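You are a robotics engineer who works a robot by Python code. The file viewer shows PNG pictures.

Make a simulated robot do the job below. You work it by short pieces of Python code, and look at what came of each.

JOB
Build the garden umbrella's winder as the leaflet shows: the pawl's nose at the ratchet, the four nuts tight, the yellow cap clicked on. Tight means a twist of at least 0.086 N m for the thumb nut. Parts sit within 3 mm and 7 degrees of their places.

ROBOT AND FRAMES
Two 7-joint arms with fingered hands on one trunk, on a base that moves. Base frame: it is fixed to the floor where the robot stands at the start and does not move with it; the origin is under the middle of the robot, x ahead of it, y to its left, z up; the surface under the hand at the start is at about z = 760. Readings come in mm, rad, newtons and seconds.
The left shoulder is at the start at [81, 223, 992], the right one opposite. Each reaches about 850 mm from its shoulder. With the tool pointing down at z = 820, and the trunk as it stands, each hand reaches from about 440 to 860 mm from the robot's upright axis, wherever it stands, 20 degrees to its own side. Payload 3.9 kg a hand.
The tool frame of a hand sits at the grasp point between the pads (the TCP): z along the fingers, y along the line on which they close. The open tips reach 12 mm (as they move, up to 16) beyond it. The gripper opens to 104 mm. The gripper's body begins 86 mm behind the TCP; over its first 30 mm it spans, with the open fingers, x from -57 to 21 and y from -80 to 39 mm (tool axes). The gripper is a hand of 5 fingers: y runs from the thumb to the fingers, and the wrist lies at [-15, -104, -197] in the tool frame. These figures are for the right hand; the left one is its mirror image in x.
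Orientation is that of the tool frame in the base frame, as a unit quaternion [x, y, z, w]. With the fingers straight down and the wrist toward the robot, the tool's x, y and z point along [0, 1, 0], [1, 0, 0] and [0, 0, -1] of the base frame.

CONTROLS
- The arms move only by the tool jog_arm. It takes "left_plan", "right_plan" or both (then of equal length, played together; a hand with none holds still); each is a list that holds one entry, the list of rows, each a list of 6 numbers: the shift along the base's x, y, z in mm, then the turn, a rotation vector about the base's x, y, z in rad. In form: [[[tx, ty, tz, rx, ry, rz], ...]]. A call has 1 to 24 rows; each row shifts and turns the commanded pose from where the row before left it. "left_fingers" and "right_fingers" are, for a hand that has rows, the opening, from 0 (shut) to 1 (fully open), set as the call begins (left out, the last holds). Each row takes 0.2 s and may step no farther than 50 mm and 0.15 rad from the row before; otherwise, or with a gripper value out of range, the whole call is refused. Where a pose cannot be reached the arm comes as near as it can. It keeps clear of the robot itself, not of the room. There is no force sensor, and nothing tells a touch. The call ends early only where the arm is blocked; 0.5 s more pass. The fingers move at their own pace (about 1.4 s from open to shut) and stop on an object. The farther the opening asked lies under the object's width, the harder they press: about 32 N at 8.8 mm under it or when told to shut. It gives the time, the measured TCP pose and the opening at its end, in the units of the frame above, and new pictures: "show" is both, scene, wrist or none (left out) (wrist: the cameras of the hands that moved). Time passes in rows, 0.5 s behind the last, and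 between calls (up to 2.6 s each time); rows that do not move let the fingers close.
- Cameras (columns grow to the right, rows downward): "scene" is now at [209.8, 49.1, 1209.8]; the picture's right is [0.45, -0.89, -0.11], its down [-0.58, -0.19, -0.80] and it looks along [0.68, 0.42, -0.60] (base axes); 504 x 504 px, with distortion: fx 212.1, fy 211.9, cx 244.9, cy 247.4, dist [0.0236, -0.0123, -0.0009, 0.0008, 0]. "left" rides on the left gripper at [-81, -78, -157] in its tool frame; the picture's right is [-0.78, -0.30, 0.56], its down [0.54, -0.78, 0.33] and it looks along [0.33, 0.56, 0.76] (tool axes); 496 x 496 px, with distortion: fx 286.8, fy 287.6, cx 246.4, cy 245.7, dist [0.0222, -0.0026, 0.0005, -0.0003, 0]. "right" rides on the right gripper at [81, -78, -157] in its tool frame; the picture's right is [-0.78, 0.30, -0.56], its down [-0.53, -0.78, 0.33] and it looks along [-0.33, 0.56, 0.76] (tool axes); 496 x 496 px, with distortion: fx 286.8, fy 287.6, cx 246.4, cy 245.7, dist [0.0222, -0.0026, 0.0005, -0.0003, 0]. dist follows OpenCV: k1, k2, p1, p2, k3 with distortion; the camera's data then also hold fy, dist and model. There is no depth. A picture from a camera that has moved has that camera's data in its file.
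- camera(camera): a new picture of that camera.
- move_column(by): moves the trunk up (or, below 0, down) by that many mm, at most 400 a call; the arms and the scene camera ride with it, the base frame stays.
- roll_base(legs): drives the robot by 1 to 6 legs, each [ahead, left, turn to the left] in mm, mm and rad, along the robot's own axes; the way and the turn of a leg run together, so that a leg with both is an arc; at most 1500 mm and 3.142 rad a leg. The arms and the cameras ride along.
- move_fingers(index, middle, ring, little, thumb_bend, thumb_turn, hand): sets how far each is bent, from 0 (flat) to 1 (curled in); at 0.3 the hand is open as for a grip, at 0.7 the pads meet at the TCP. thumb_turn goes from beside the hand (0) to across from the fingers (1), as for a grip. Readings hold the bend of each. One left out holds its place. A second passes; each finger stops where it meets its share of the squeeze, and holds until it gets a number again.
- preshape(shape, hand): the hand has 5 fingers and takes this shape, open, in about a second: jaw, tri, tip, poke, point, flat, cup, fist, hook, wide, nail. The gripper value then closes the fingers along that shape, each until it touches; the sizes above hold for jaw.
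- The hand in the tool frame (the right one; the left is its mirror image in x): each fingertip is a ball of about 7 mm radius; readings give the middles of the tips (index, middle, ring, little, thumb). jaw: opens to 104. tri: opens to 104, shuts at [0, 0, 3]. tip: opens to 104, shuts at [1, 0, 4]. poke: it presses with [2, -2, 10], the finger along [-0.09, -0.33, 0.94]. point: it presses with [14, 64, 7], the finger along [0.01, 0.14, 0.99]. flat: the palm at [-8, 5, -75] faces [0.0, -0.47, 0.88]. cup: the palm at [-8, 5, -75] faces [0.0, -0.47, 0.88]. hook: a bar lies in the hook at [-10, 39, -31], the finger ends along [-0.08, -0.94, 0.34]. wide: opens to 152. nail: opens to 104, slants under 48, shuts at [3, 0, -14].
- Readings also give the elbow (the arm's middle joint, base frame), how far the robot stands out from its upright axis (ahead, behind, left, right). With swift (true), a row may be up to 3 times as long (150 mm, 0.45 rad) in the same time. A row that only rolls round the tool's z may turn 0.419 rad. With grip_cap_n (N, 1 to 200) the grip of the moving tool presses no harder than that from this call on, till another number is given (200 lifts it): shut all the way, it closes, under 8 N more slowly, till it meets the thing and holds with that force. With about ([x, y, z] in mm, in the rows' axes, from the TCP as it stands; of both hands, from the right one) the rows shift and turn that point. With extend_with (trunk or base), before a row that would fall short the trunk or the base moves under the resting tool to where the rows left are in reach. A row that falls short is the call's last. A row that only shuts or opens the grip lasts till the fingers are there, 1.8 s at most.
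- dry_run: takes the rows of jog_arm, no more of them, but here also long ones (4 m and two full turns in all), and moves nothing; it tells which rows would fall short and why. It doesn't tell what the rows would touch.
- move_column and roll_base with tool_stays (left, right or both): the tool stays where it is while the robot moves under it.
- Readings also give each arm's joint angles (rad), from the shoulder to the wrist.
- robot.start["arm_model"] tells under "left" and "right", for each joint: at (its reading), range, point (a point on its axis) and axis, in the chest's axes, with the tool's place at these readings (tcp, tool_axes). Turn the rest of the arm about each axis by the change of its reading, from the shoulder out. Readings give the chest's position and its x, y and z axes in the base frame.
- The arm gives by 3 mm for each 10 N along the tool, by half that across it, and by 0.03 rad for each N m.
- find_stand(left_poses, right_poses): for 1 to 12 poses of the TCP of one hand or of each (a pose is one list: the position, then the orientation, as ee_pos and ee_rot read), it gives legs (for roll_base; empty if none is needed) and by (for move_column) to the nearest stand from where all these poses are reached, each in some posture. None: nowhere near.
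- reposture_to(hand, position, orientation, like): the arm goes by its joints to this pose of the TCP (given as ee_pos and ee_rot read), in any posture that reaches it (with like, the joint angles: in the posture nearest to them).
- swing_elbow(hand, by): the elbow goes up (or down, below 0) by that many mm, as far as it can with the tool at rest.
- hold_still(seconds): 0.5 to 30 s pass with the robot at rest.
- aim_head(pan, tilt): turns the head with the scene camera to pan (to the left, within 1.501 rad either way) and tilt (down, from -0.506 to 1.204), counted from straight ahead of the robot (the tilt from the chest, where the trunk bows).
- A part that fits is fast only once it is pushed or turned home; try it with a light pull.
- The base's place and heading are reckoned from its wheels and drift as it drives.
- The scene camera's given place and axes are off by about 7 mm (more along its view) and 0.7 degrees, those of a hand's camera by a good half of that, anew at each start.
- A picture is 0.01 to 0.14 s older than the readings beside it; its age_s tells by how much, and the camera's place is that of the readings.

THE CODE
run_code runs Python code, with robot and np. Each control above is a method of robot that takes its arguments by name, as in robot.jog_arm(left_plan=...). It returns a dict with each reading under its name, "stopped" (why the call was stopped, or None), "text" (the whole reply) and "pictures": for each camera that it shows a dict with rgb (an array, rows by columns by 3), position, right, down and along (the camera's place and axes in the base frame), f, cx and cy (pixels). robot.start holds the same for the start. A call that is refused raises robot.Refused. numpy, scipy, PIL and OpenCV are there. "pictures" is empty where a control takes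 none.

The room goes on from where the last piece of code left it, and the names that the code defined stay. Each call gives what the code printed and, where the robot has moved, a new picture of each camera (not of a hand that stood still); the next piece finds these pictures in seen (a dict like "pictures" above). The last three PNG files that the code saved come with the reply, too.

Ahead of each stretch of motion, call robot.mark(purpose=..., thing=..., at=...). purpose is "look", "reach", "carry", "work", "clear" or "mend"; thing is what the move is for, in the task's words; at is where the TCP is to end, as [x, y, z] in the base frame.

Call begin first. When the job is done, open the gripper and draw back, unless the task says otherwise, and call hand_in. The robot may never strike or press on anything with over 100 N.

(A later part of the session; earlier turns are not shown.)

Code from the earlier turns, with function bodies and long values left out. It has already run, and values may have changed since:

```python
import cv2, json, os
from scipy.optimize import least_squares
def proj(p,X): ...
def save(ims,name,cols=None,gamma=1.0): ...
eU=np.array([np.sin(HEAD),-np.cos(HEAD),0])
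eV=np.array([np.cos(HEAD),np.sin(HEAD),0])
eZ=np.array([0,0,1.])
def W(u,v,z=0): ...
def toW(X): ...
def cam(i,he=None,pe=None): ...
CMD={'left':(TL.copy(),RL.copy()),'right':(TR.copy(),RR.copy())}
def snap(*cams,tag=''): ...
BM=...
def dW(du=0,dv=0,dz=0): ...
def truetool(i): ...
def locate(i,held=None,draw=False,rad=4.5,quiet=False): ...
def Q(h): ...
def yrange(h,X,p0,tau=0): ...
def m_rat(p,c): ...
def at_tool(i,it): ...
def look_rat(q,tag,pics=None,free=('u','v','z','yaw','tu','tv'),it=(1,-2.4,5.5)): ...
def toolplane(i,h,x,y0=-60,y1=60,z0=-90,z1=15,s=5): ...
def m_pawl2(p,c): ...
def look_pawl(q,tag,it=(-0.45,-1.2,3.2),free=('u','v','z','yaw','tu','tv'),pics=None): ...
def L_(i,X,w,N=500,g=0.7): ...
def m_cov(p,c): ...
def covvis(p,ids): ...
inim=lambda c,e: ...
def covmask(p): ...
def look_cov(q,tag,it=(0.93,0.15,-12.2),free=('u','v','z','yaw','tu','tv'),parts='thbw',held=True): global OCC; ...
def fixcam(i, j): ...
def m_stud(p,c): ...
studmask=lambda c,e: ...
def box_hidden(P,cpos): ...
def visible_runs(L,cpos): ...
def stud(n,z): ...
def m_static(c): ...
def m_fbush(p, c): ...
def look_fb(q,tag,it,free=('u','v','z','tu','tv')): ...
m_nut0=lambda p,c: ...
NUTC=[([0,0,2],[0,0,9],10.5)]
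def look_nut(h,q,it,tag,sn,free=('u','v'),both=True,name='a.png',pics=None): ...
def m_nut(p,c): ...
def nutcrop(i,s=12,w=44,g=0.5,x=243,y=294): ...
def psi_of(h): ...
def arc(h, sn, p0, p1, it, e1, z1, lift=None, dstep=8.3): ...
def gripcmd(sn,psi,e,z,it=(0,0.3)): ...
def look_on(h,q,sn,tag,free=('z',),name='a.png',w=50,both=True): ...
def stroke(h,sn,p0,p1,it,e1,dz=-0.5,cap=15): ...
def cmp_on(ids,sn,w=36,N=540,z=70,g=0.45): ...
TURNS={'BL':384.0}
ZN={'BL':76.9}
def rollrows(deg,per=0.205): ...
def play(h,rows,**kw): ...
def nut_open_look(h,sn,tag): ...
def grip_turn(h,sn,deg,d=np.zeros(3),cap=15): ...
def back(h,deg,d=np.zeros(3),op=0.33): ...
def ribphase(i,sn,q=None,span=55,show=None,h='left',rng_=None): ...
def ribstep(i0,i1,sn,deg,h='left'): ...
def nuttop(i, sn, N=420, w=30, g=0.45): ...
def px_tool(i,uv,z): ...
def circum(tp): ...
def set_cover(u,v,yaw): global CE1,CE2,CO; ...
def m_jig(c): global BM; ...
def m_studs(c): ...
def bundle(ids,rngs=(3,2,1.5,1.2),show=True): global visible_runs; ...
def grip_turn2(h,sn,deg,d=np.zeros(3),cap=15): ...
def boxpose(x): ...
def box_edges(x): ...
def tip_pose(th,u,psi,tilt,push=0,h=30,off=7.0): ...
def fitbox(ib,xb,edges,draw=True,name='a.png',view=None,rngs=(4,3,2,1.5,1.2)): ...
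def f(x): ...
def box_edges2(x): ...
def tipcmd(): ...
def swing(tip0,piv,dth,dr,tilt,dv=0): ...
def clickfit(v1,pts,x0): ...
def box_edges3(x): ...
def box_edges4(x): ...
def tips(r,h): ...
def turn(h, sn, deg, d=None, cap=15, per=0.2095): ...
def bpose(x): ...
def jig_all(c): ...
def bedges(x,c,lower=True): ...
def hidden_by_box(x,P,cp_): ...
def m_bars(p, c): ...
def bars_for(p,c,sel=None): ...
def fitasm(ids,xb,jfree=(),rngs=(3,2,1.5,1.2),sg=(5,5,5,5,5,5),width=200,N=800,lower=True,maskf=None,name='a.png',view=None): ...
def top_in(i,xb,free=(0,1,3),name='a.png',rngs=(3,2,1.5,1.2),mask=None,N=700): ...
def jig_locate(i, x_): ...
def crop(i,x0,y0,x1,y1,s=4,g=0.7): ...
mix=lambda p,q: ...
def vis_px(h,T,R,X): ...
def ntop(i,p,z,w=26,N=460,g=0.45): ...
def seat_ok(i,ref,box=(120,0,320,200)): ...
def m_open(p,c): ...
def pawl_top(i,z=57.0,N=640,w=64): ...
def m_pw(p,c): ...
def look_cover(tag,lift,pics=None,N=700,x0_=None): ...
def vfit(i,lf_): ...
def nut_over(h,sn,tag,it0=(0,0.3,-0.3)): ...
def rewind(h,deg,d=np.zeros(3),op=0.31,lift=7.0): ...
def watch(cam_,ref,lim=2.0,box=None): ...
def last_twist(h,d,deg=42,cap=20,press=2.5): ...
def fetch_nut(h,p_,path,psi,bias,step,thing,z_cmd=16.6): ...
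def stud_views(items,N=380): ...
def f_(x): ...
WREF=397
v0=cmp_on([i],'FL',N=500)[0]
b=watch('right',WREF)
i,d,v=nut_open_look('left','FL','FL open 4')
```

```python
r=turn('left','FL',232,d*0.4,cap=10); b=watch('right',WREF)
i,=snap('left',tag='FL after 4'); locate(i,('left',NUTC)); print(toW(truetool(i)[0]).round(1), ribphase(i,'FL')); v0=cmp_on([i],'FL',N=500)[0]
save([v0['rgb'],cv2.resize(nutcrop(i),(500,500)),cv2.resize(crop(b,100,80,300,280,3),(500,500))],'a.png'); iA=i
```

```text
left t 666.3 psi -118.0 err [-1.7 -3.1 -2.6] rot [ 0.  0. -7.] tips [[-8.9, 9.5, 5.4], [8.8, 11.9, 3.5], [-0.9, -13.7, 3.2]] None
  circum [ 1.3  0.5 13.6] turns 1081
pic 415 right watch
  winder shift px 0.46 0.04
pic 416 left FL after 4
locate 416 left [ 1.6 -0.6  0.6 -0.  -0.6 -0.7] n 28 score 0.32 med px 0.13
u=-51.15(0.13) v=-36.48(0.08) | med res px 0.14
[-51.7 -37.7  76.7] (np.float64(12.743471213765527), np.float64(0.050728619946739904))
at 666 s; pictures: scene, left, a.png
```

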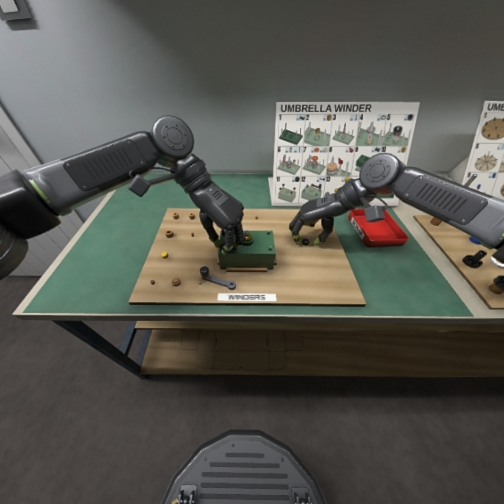

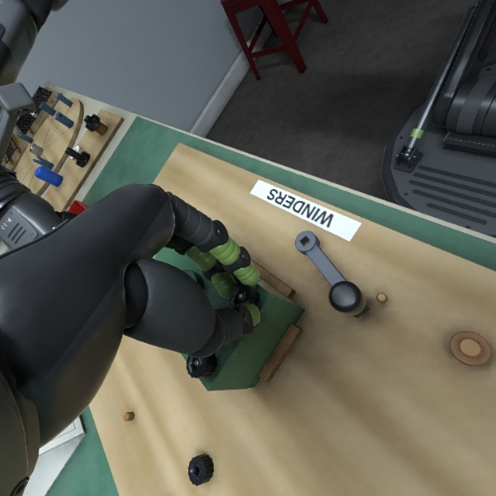

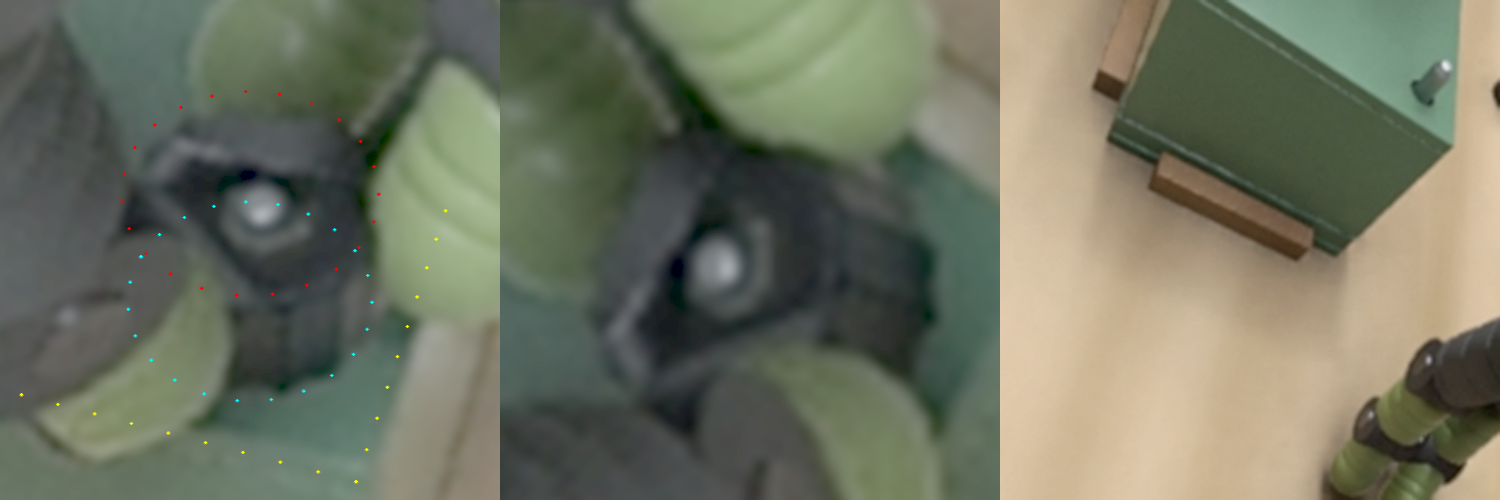

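```python
r=last_twist('left',dW(0,0,-1.2),deg=38,cap=20,press=2.5); TURNS['FL']+=38; ZN['FL']=74.9; b=watch('right',WREF)
i,=snap('left',tag='FL twist 1'); locate(i,('left',NUTC)); print(toW(truetool(i)[0]).round(1), ribphase(i,'FL')); v0=cmp_on([i],'FL',N=500)[0]
save([v0['rgb'],cv2.resize(nutcrop(iA),(500,500)),cv2.resize(nutcrop(i),(500,500)),cv2.resize(crop(b,100,80,300,280,3),(500,500))],'a.png',2); iB=i
```

```text
left t 669.0 psi -156.0 err [-0.3 -1.3  2. ] rot [ 5.  2. -3.] tips [[-8.9, 9.5, 5.4], [10.1, 9.8, 3.8], [-2.0, -13.3, 2.6]] None
  circum [ 0.7  0.5 13.2]
pic 417 right watch
  winder shift px 0.65 0.14
pic 418 left FL twist 1
locate 418 left [ 0.9  1.  -0.9  0.2 -3.9 -1.9] n 106 score 0.55 med px 0.17
u=-51.72(0.11) v=-36.73(0.13) | med res px 0.27
[-52.  -36.4  76.1] (np.float64(15.686322462320819), np.float64(0.06521083656512366))
at 669 s; pictures: scene, left, a.png
```

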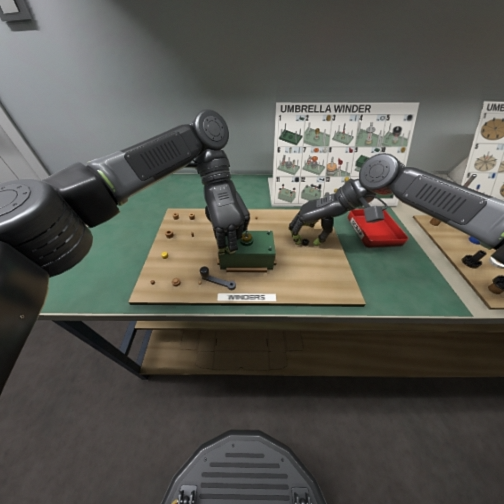

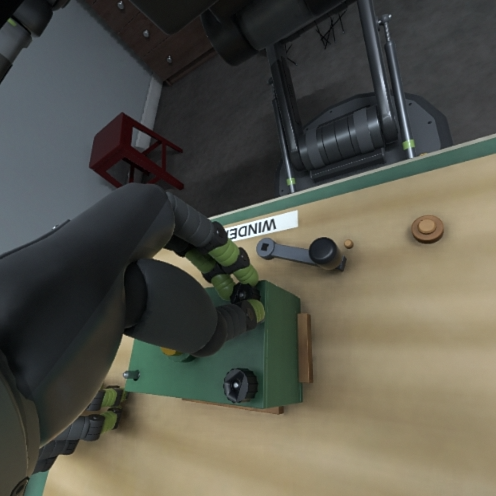

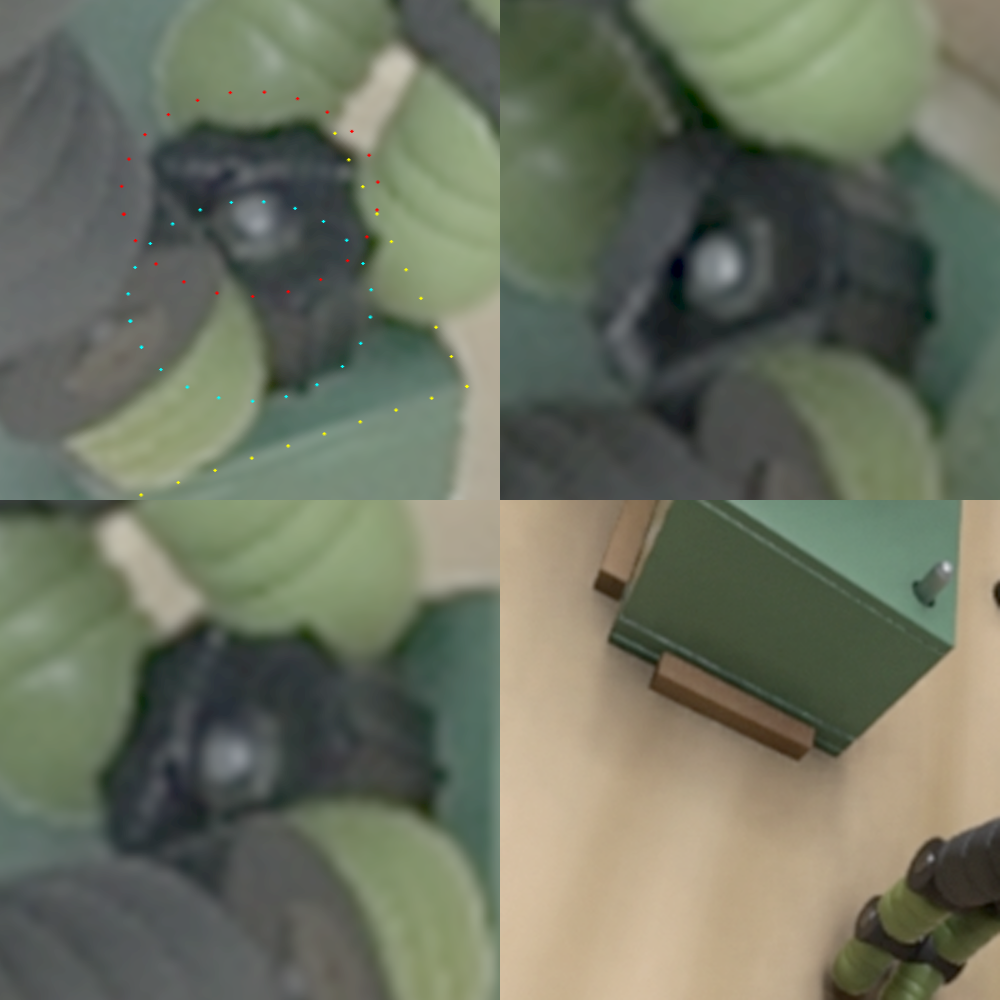

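```python
r=play('left',rollrows(-17,0.1),left_fingers=0.0,grip_cap_n=20); TURNS['FL']+=17; print(circum(r['left_fingertips'])); b=watch('right',WREF)
i,=snap('left',tag='FL twist 2'); locate(i,('left',NUTC)); print(toW(truetool(i)[0]).round(1), ribphase(i,'FL')); iC=i
ims=[cv2.resize(nutcrop(j),(480,480)) for j in (iA,iB,iC)]+[ntop(j,toW(stud('FL',0)),74.9,N=480) for j in (iA,iB,iC)]
save(ims,'a.png',3)
```

```text
left t 669.9 psi -173.0 err [-0.7 -1.   2.1] rot [-0.  3.  2.] tips [[-7.6, 10.7, 4.5], [10.1, 9.8, 3.8], [-3.2, -13.4, 2.7]] None
[ 0.7  0.2 13.4]
pic 419 right watch
  winder shift px 0.27 -0.04
pic 420 left FL twist 2
locate 420 left [-0.9 -1.3 -2.3  2.9  0.5  0.8] n 138 score 0.49 med px 0.14
u=-50.56(0.11) v=-38.02(0.11) | med res px 0.27
[-50.5 -38.2  74.8] (np.float64(19.467087418612092), np.float64(0.07752198228982968))
Traceback (most recent call last):
  File "code334", line 4, in <module>
    save(ims,'a.png',3)
    ~~~~^^^^^^^^^^^^^^^
  File "code9", line 18, in save
    im=np.vstack([np.hstack(ims[i:i+cols]) for i in range(0,len(ims),cols)])
ValueError: all the input array dimensions except for the concatenation axis must match exactly, but along dimension 1, the array at index 0 has size 1440 and the array at index 1 has size 1437
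at 670 s; pictures: scene, left
```

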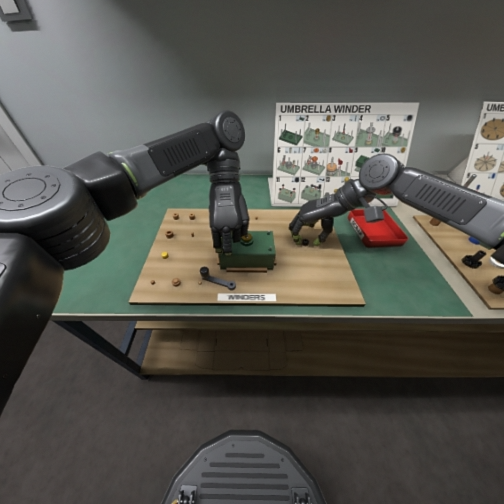

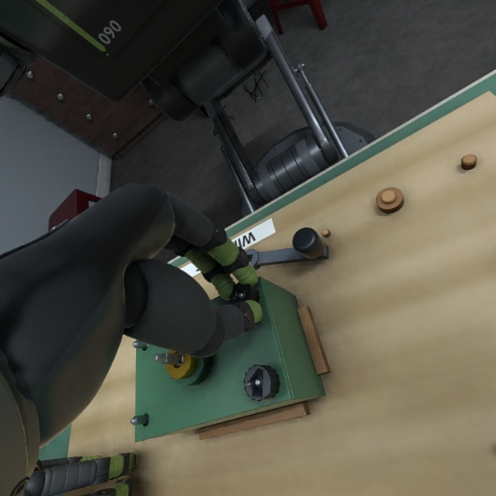

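```python
ims=[cv2.resize(nutcrop(j),(480,480)) for j in (iA,iB,iC)]+[cv2.resize(ntop(j,toW(stud('FL',0)),74.9,N=480),(480,480)) for j in (iA,iB,iC)]
save(ims,'a.png',3)
print(BM, toW(stud('FL',0)))
save([locate(iC,('left',NUTC),draw=True)],'b.png')
```

```text
{'u': np.float64(2.302086422085509), 'v': np.float64(-9.209280066161664), 'yaw': np.float64(0.21797854065360975), 'zf': 9.15, 'zr': np.float64(15.348051356406057), 'L': np.float64(65.64884076647695), 'Wd': np.float64(38.79782932071435), 't': np.float64(2.3220585189667293), 'su': np.float64(53.991245343745504), 'sv': np.float64(27.03158337625225), 'zs': 75.4, 'rs': np.float64(2.9398530152700326), 'rr': np.float64(12.473137379587403), 'rri': np.float64(9.885767221887216), 'zring': np.float64(16.420702047134043), 'bu': np.float64(-39.23082909962508), 'bv': np.float64(12.035851107639347), 'zb': np.float64(29.80968400115298), 'rb': np.float64(5.8685605668896095), 'rbi': np.float64(3.4014741069686005), 'pu': np.float64(35.9041191746431), 'pv': np.float64(-0.05684240726393356), 'zp': np.float64(59.49255325171977), 'rp': np.float64(4.005890984507763), 'nu': np.float64(29.476474419520525), 'nv': np.float64(17.51676669399266), 'zn': 58.0, 'rn': np.float64(1.916728941231373), 'z0': 5.0, 'rtop': np.float64(2.7045829520239213)} [-51.59480307 -36.41452411   0.        ]
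locate 420 left [-0.9 -1.3 -2.3  2.9  0.5  0.8] n 138 score 0.49 med px 0.14
at 670 s; pictures: a.png, b.png
```

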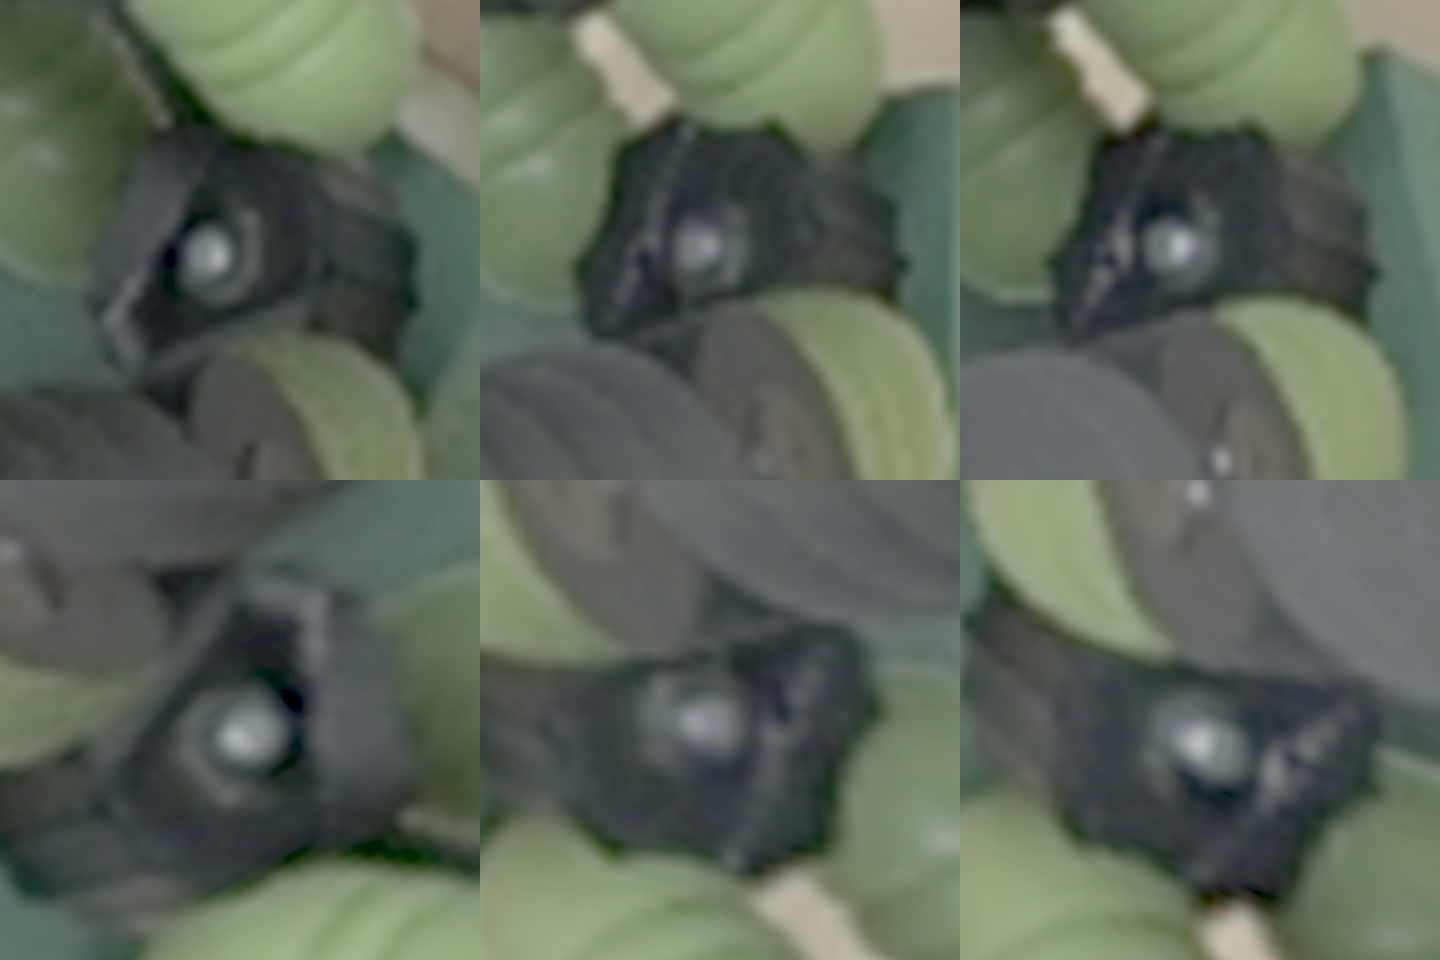

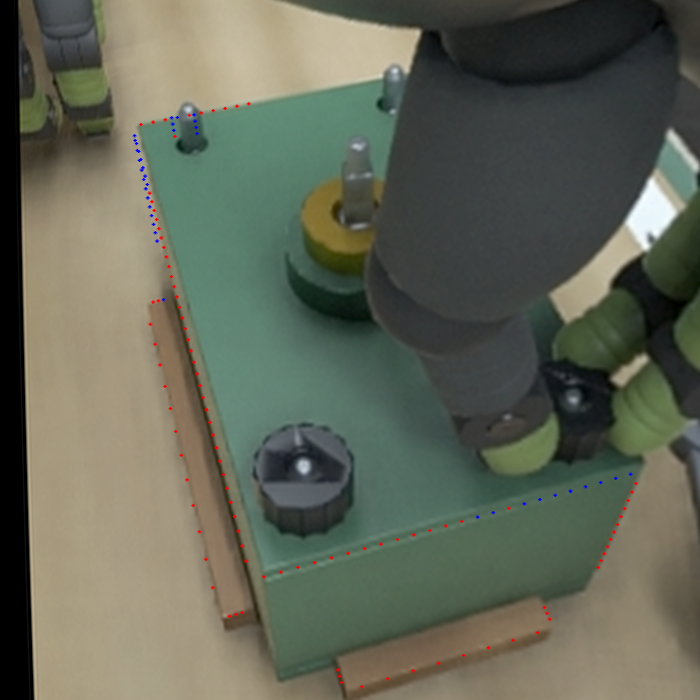

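```python
r=play('left',rollrows(-22,0.1),left_fingers=0.0,grip_cap_n=20); TURNS['FL']+=22; print(circum(r['left_fingertips'])); b=watch('right',WREF)
i,=snap('left',tag='FL twist 3'); locate(i,('left',NUTC)); print(toW(truetool(i)[0]).round(1), ribphase(i,'FL')); iD=i
ims=[cv2.resize(nutcrop(j),(600,600)) for j in (iB,iC,iD)]
save(ims,'a.png',3)
```

```text
left t 671.2 psi 165.0 err [ 0.4 -1.6  2. ] rot [ 3.  3. -3.] tips [[-6.6, 14.4, 4.6], [8.9, 9.1, 4.2], [-0.3, -13.8, 2.8]] None
[-2.6  0.9 14.1]
pic 421 right watch
  winder shift px 0.38 -0.69
pic 422 left FL twist 3
locate 422 left [ 1.  -0.  -1.2 -0.6  0.4  0.5] n 144 score 0.50 med px 0.17
u=-52.05(0.08) v=-36.20(0.07) | med res px 0.17
[-50.3 -36.7  75.8] (np.float64(17.998001748701167), np.float64(0.06748771553310952))
at 672 s; pictures: scene, left, a.png
```

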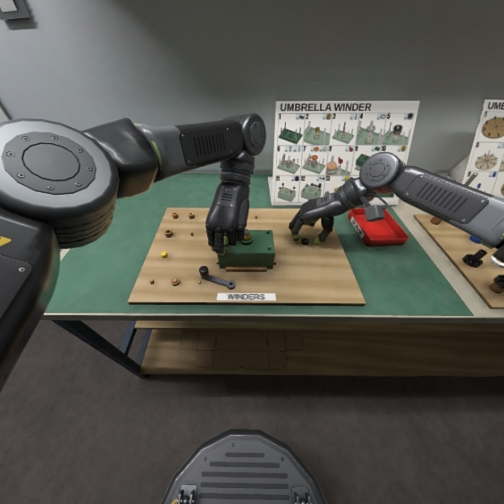

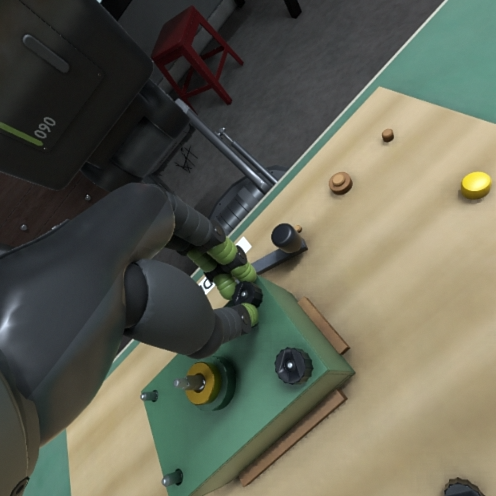

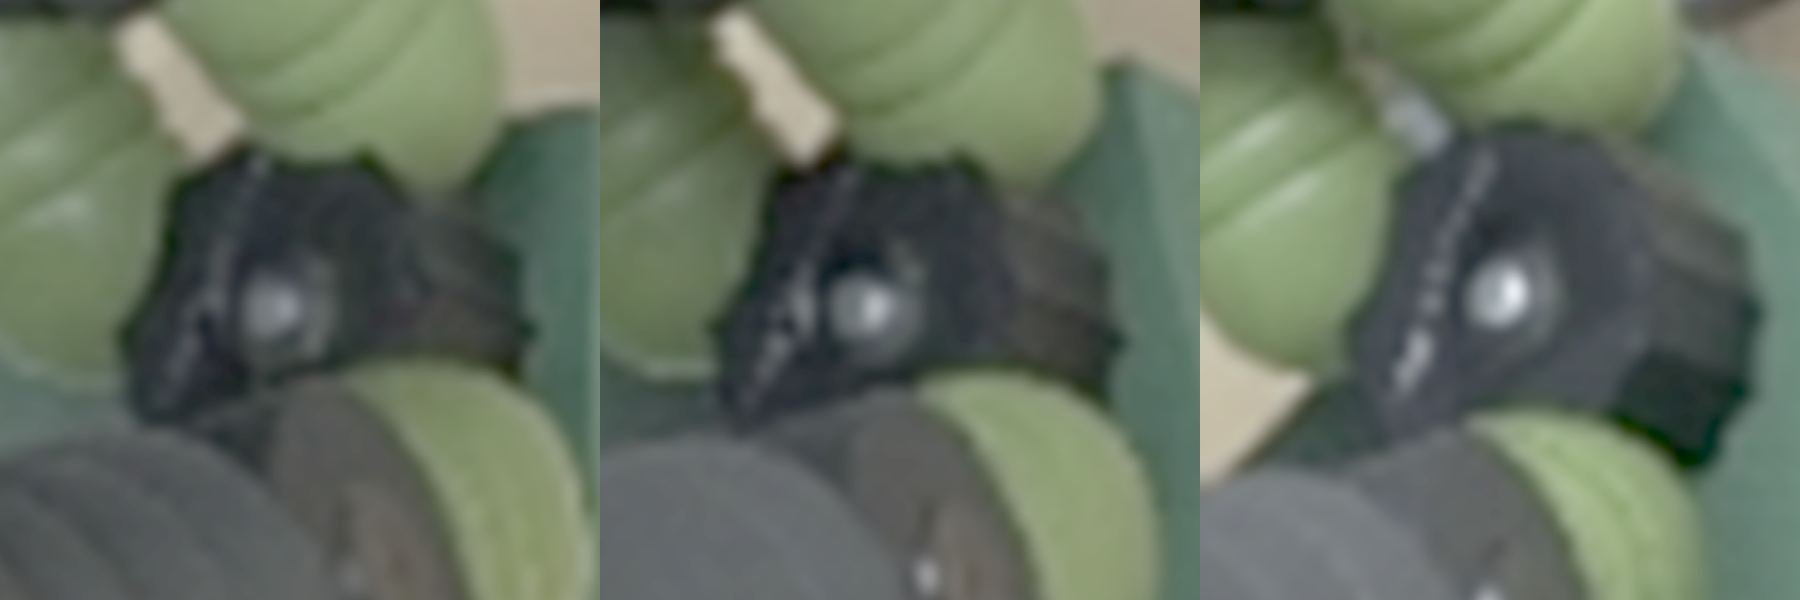

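```python
r=rewind('left',62,d=dW(0,0,2.2)); b=watch('right',WREF); ZN['FL']=74.8
i,d,v=nut_open_look('left','FL','FL open 5'); print(toW(CMD['left'][0]).round(1),toW(truetool(i)[0]).round(1),ribphase(i,'FL')); iE=i
save([v['rgb'],cv2.resize(crop(b,100,80,300,280,3),(500,500))],'a.png')
```

```text
left t 674.7 psi -133.0 err [ 0.4 -1.6 -0.7] rot [ 6.  5. -5.] tips [[-7.9, 23.0, 3.7], [8.6, 23.4, 4.4], [-0.9, -23.8, 3.0]] None
pic 423 right watch
  winder shift px 0.43 -0.05
pic 424 left FL open 5
u=-50.38(0.07) v=-35.99(0.07) | med res px 0.14
nut in tool [1.  0.2 2.7] correction [ 0.7  0.7 -1.8]
u=-50.38(0.07) v=-35.99(0.07) | med res px 0.14
[-50.8 -36.2  77.2] [-51.2 -36.5  77.5] (np.float64(18.830013792193043), np.float64(0.032598774795928084))
at 675 s; pictures: scene, left, a.png
```

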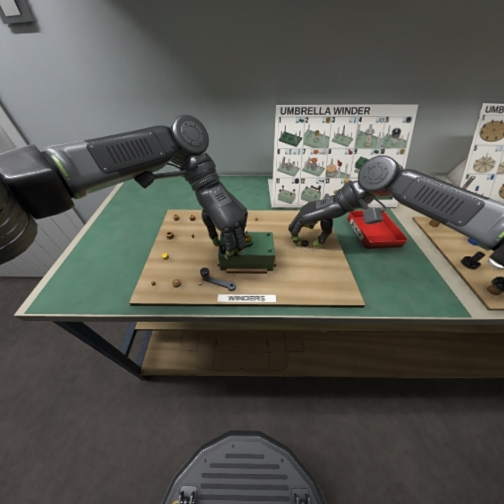

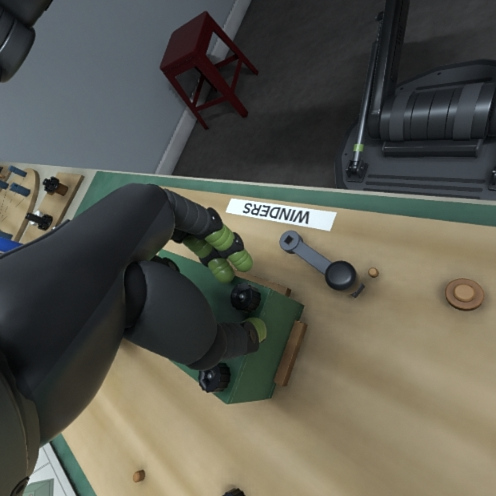

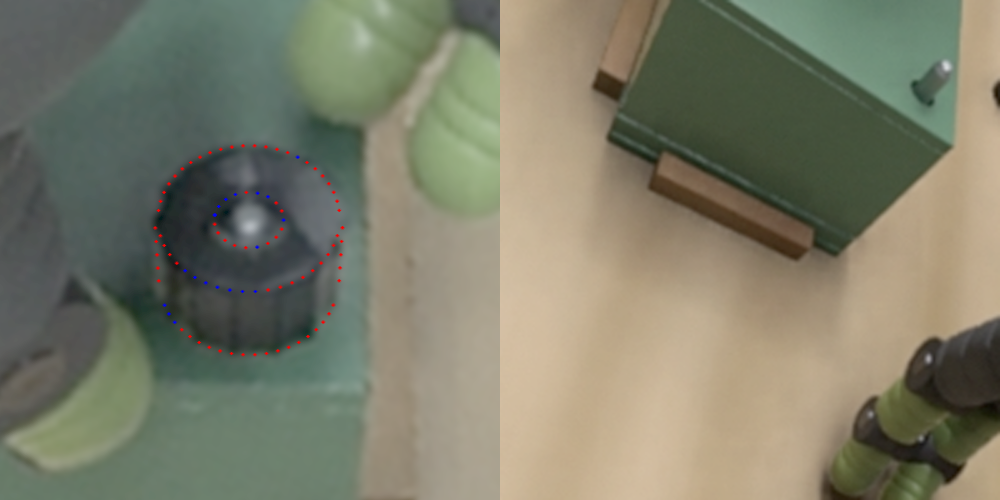

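```python
r=last_twist('left',d*np.array([0.5,0.5,1.0]),deg=13,cap=20,press=2.0); b=watch('right',WREF)
ids=[iE]
i,=snap('left',tag='FL check 1'); locate(i,('left',NUTC)); print(toW(truetool(i)[0]).round(1), ribphase(i,'FL')); ids.append(i)
for k in range(2):
    r=play('left',rollrows(-13,0.12),left_fingers=0.0,grip_cap_n=20); print(circum(r['left_fingertips'])); b=watch('right',WREF)
    i,=snap('left',tag='FL check %d'%(k+2)); locate(i,('left',NUTC)); print(toW(truetool(i)[0]).round(1), ribphase(i,'FL')); ids.append(i)
save([cv2.resize(nutcrop(j),(490,490)) for j in ids],'a.png',4)
```

```text
left t 676.8 psi -146.0 err [-0.8 -1.2  2.4] rot [1. 2. 6.] tips [[-8.9, 9.3, 3.9], [8.7, 9.3, 3.2], [-6.6, -21.2, 2.9]] None
  circum [-0.1 -4.9 16.7]
pic 425 right watch
  winder shift px 0.46 0.03
pic 426 left FL check 1
locate 426 left [ 0.3 -0.7 -0.1 -0.5  0.5  0.6] n 53 score 0.46 med px 0.25
u=-50.65(0.08) v=-36.35(0.06) | med res px 0.18
[-50.6 -36.8  75.7] (np.float64(16.551707021916556), np.float64(0.03664976251739627))
left t 677.8 psi -159.0 err [ 0.1 -2.3  0.1] rot [1. 2. 3.] tips [[-7.4, 10.0, 3.9], [9.6, 7.2, 2.2], [-13.1, -12.8, 0.5]] None
[-0.8 -3.2 14.8]
pic 427 right watch
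  winder shift px 0.41 -0.22
pic 428 left FL check 2
locate 428 left [-0.2 -0.1  2.3  1.5  0.3  2.8] n 101 score 0.51 med px 0.17
u=-50.33(0.10) v=-37.50(0.09) | med res px 0.21
[-50.4 -38.4  75.8] (np.float64(14.555460267420706), np.float64(0.03002932030421343))
left t 678.7 psi -172.0 err [ 0.2 -3.1  2.2] rot [-2.  1. -0.] tips [[-9.8, 5.3, 3.4], [9.7, 4.3, 0.6], [-14.2, 0.6, -4.0]] None
[-0.6 -5.3 14.1]
pic 429 right watch
  winder shift px 0.75 0.23
pic 430 left FL check 3
locate 430 left [-0.1 -0.8 -0.8  0.3 -2.3 11.9] n 139 score 0.48 med px 0.24
u=-51.22(0.12) v=-37.02(0.12) | med res px 0.13
[-49.5 -39.2  74.8] (np.float64(19.05775792699655), np.float64(0.013536240666456954))
at 679 s; pictures: scene, right, left, a.png
```

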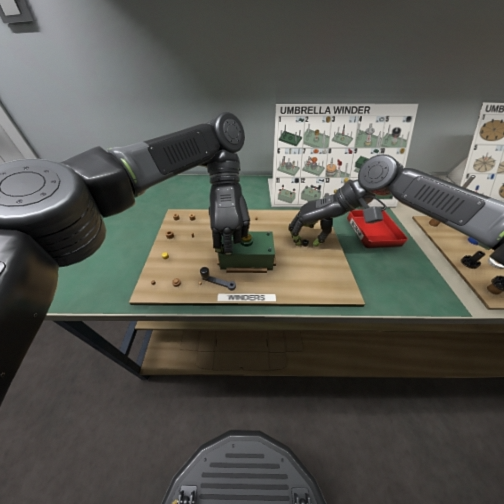

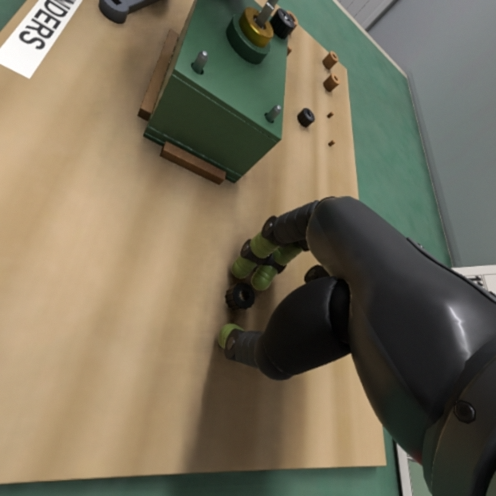

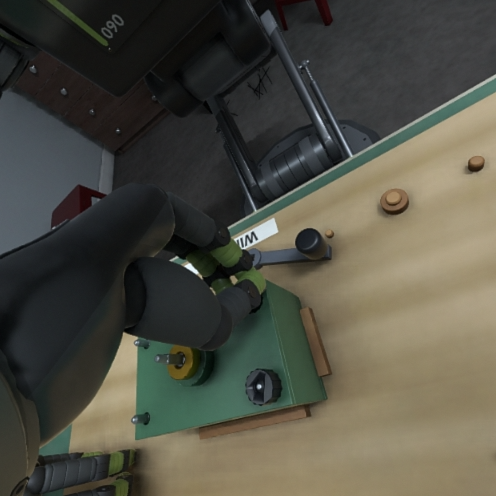

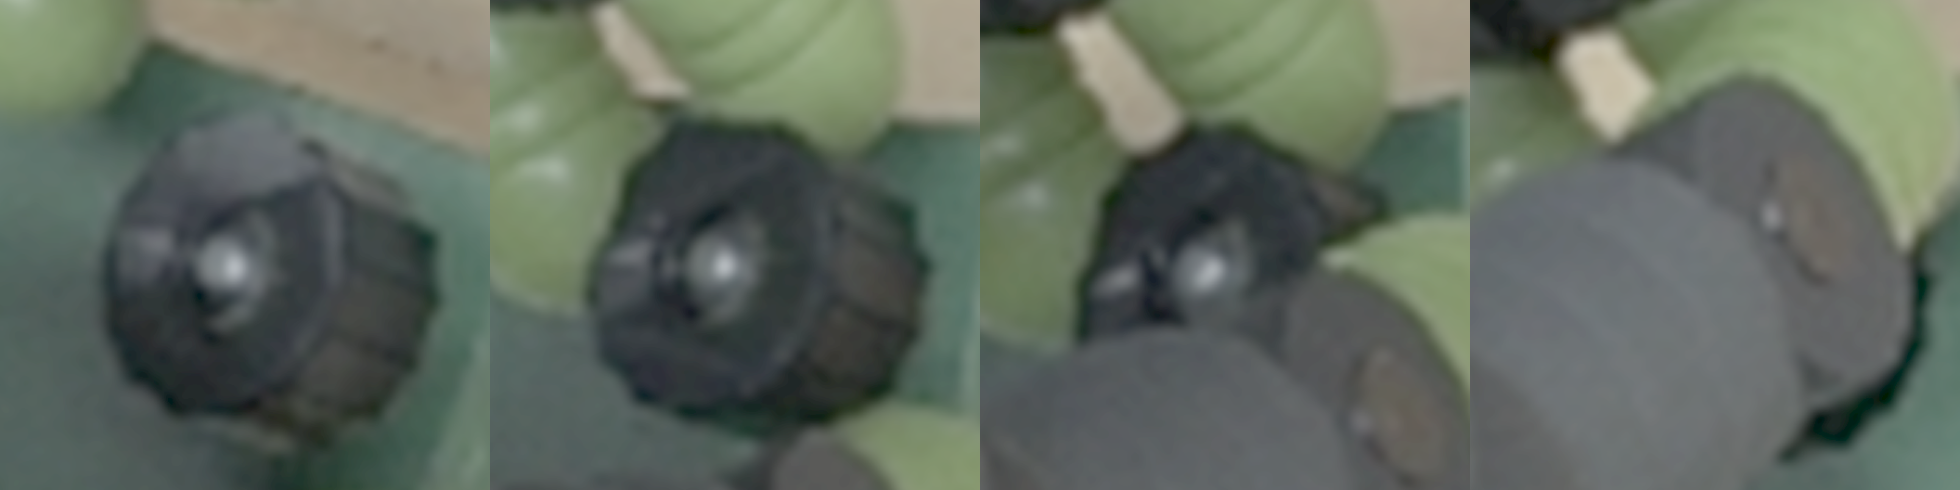

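```python
def studtip(i,zt=75.0,sn='FL'):
    c=cam(i); uv0=proj(c,stud(sn,zt)[None])[0]; g=c['rgb'].astype(float).mean(2); x0,y0=int(round(uv0[0])),int(round(uv0[1]))
    P=g[y0-5:y0+6,x0-5:x0+6]; P=cv2.GaussianBlur(P,(0,0),0.7); yy,xx=np.unravel_index(P.argmax(),P.shape); y0+=yy-5; x0+=xx-5
    P=g[y0-3:y0+4,x0-3:x0+4]; w=np.clip(P-0.55*P.max(),0,None); Y,X=np.mgrid[-3:4,-3:4]; uv=np.array([x0+(w*X).sum()/w.sum(),y0+(w*Y).sum()/w.sum()])
    f=lambda x: proj(c,W(x[0],x[1],zt)[None])[0]-uv
    return least_squares(f,toW(stud(sn,0))[:2]).x
def unwrap(i,uvc,zt=74.8,th=np.arange(60,300,0.25),r=9.1):
    c=cam(i); o=W(uvc[0],uvc[1],zt); t=np.radians(th); zz=np.arange(-2,13,0.1)
    P=o+r*(np.cos(t)[None,:,None]*eU+np.sin(t)[None,:,None]*eV)-zz[:,None,None]*eZ
    uv=proj(c,P.reshape(-1,3)).astype(np.float32); im=cv2.remap(c['rgb'],uv[:,0].reshape(len(zz),-1),uv[:,1].reshape(len(zz),-1),cv2.INTER_LANCZOS4)
    d=c['position']-o; a0=np.degrees(np.arctan2(d@eV,d@eU)); vis=np.abs((th-a0+180)%360-180)<80
    g=np.clip((im.astype(float)-10)/90,0,1)**0.8*255; g[:,~vis]=0
    return g.astype(np.uint8),a0
rows_=[]
for j in (iA,iB,iC,iD,iE,426):
    s_=studtip(j); g,a0=unwrap(j,s_,th=np.arange(30,290,0.2)); print(j,s_.round(2),'cam az %.0f'%(a0%360),ribphase(j,'FL',q=dict(u=s_[0],v=s_[1],z=74.8),span=40))
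    for a in np.arange(18,290,360/14):
        x=int((a-30)/0.2)
        if 0<=x<g.shape[1]: g[:12,x]=(255,0,0); g[-8:,x]=(255,0,0)
    rows_.append(g)
save([np.vstack(rows_)],'a.png')
```

```text
416 [-51.65 -37.33] cam az 197 (np.float64(7.4717567560796425), np.float64(0.058556939972792495))
418 [-52.63 -36.43] cam az 159 (np.float64(14.924120172678895), np.float64(0.09687992998392836))
420 [-51.83 -37.53] cam az 142 (np.float64(15.714783236513474), np.float64(0.08757884275347376))
422 [-52.85 -35.32] cam az 119 (np.float64(14.792492180037707), np.float64(0.08687399846343544))
424 [-51.66 -36.17] cam az 182 (np.float64(17.680437808252687), np.float64(0.04307341603793397))
426 [-52.22 -36.26] cam az 170 (np.float64(15.86278124114971), np.float64(0.057064232650950696))
at 679 s; pictures: a.png
```

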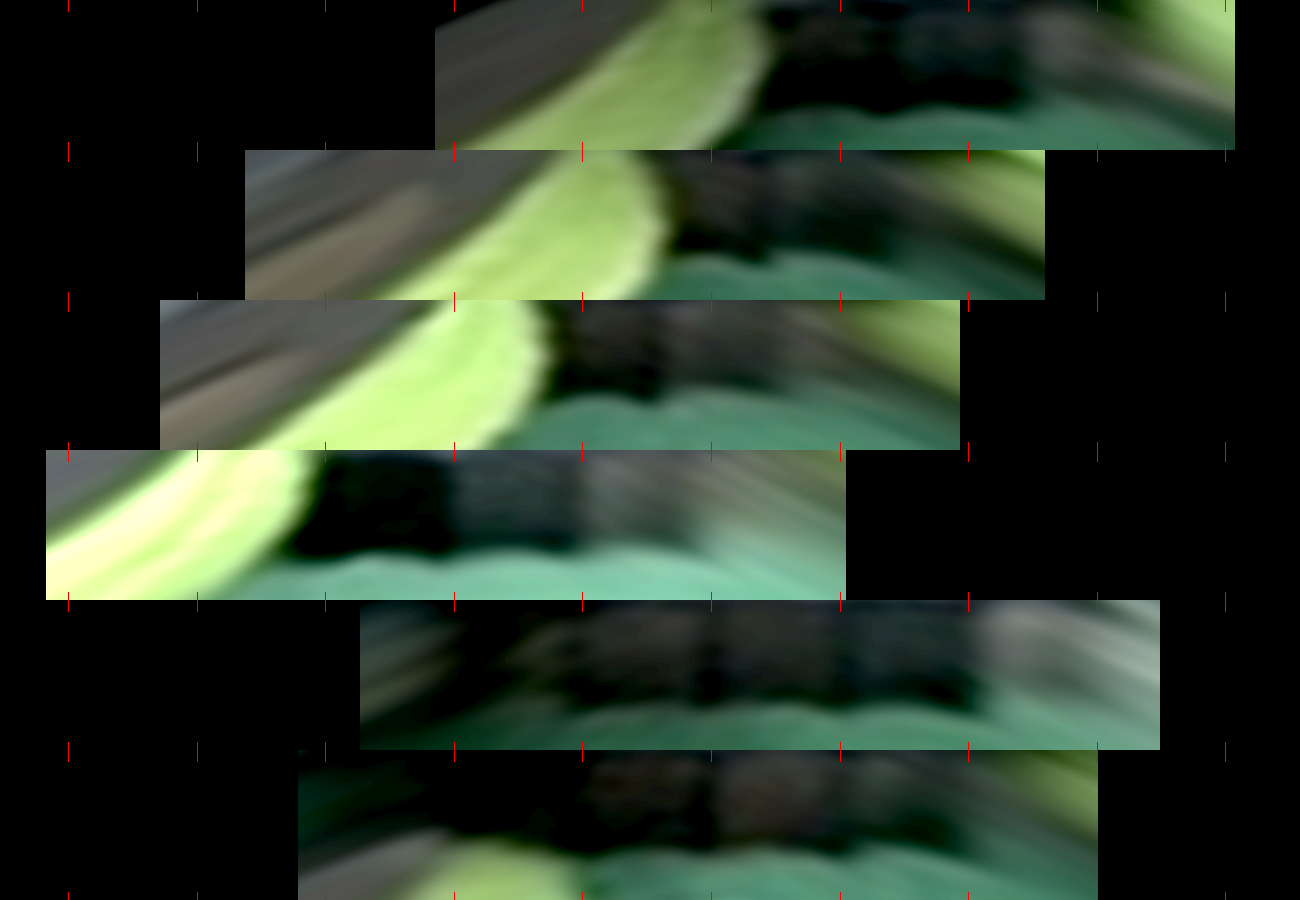

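```python
rows=[[0,0,1.5,0,0,0],[0,0,2,0,0,0],[0,0,3,0,0,0],[0,0,4.9,0,0,0]]+rollrows(48,0.3)+[list(dW(-0.4,-0.2,-4.2))+[0,0,0],[0,0,-2.8,0,0,0]]
r=play('left',rows,left_fingers=0.31); b=watch('right',WREF)
i,d,v=nut_open_look('left','FL','FL open 6'); s_=studtip(i); print(toW(CMD['left'][0]).round(1),toW(truetool(i)[0]).round(1),ribphase(i,'FL',q=dict(u=s_[0],v=s_[1],z=74.8))); iF=i
save([v['rgb'],cv2.resize(crop(b,100,80,300,280,3),(500,500))],'a.png')
```

```text
left t 681.1 psi -124.0 err [-1.3 -2.  -1.4] rot [ 2.  1. -3.] tips [[-9.2, 23.9, 4.0], [9.1, 23.4, 4.3], [0.3, -24.5, 3.1]] None
pic 431 right watch
  winder shift px 0.73 0.25
pic 432 left FL open 6
u=-50.54(0.08) v=-35.72(0.08) | med res px 0.17
nut in tool [1.8 0.3 1.7] correction [ 1.1  1.5 -0.8]
[-50.9 -36.   77.8] [-51.8 -37.1  76.5] (np.float64(12.530931144630804), np.float64(0.04861047993881198))
at 681 s; pictures: scene, right, left, a.png
```

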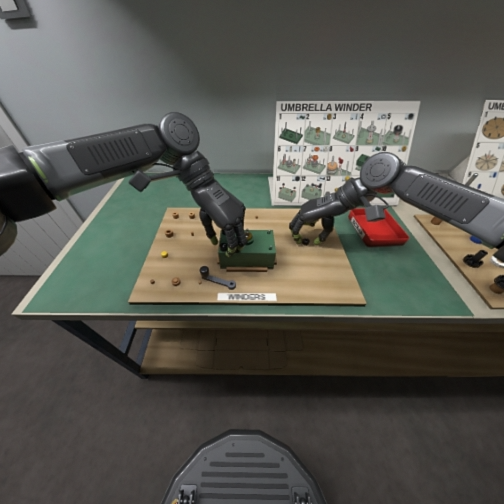

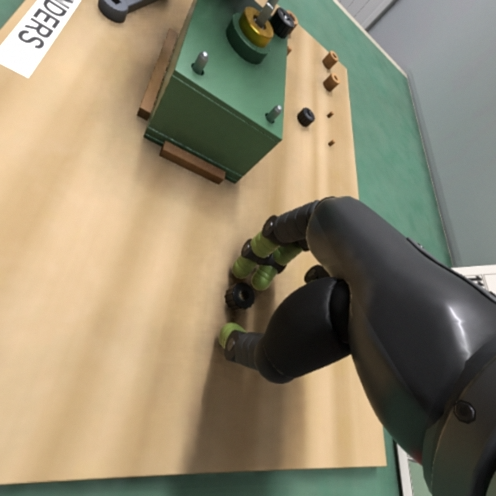

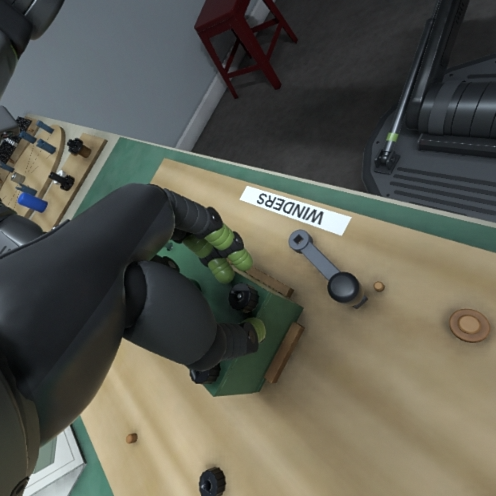

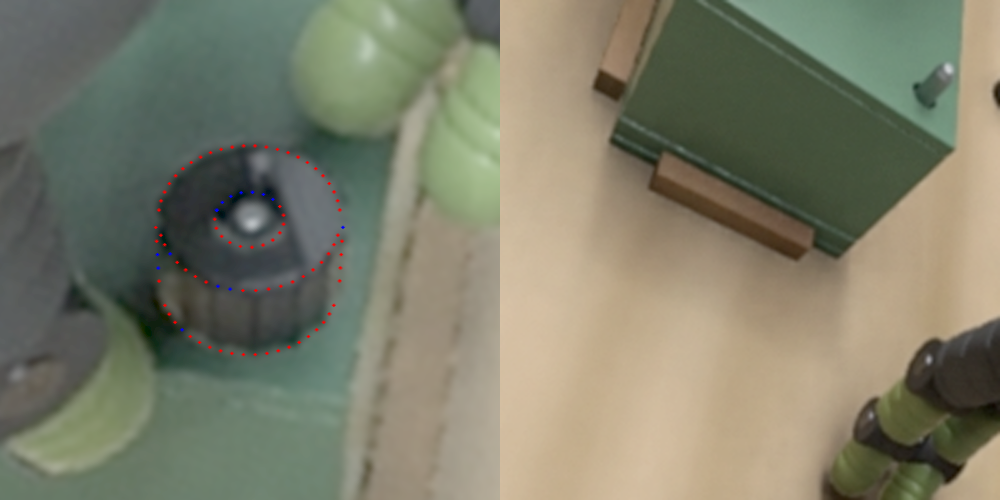

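```python
def firm(h,d,deg,cap=20,press=2.5):
    r=play(h,[list(d)+[0,0,0],[0]*6,[0]*6,[0]*6,[0,0,-press/2,0,0,0],[0,0,-press/2,0,0,0]]+rollrows(-deg,0.12),**{h+'_fingers':0.0},grip_cap_n=cap); print('  circum',circum(r[h+'_fingertips'])); return r
r=firm('left',d*np.array([0.6,0.6,0.0]),13,press=2.8); b=watch('right',WREF)
ids=[iF]
i,=snap('left',tag='FL check 4'); locate(i,('left',NUTC)); s_=studtip(i); print(toW(truetool(i)[0]).round(1), ribphase(i,'FL',q=dict(u=s_[0],v=s_[1],z=74.8))); ids.append(i)
save([cv2.resize(nutcrop(j),(490,490)) for j in ids],'a.png',4)
```

```text
left t 683.2 psi -137.0 err [-2.5 -2.1  1.1] rot [ 2. -1. -1.] tips [[-7.5, 11.8, 4.0], [10.3, 10.4, 2.4], [-1.7, -12.9, 2.4]] None
  circum [ 0.6  1.1 13.4]
pic 433 right watch
  winder shift px 0.72 0.72
pic 434 left FL check 4
locate 434 left [ 0.9  0.   1.6 -0.1  0.1 -0.7] n 55 score 0.47 med px 0.17
[-52.6 -36.4  77.7] (np.float64(7.174352405498964), np.float64(0.10882014849826006))
at 683 s; pictures: scene, right, left, a.png
```

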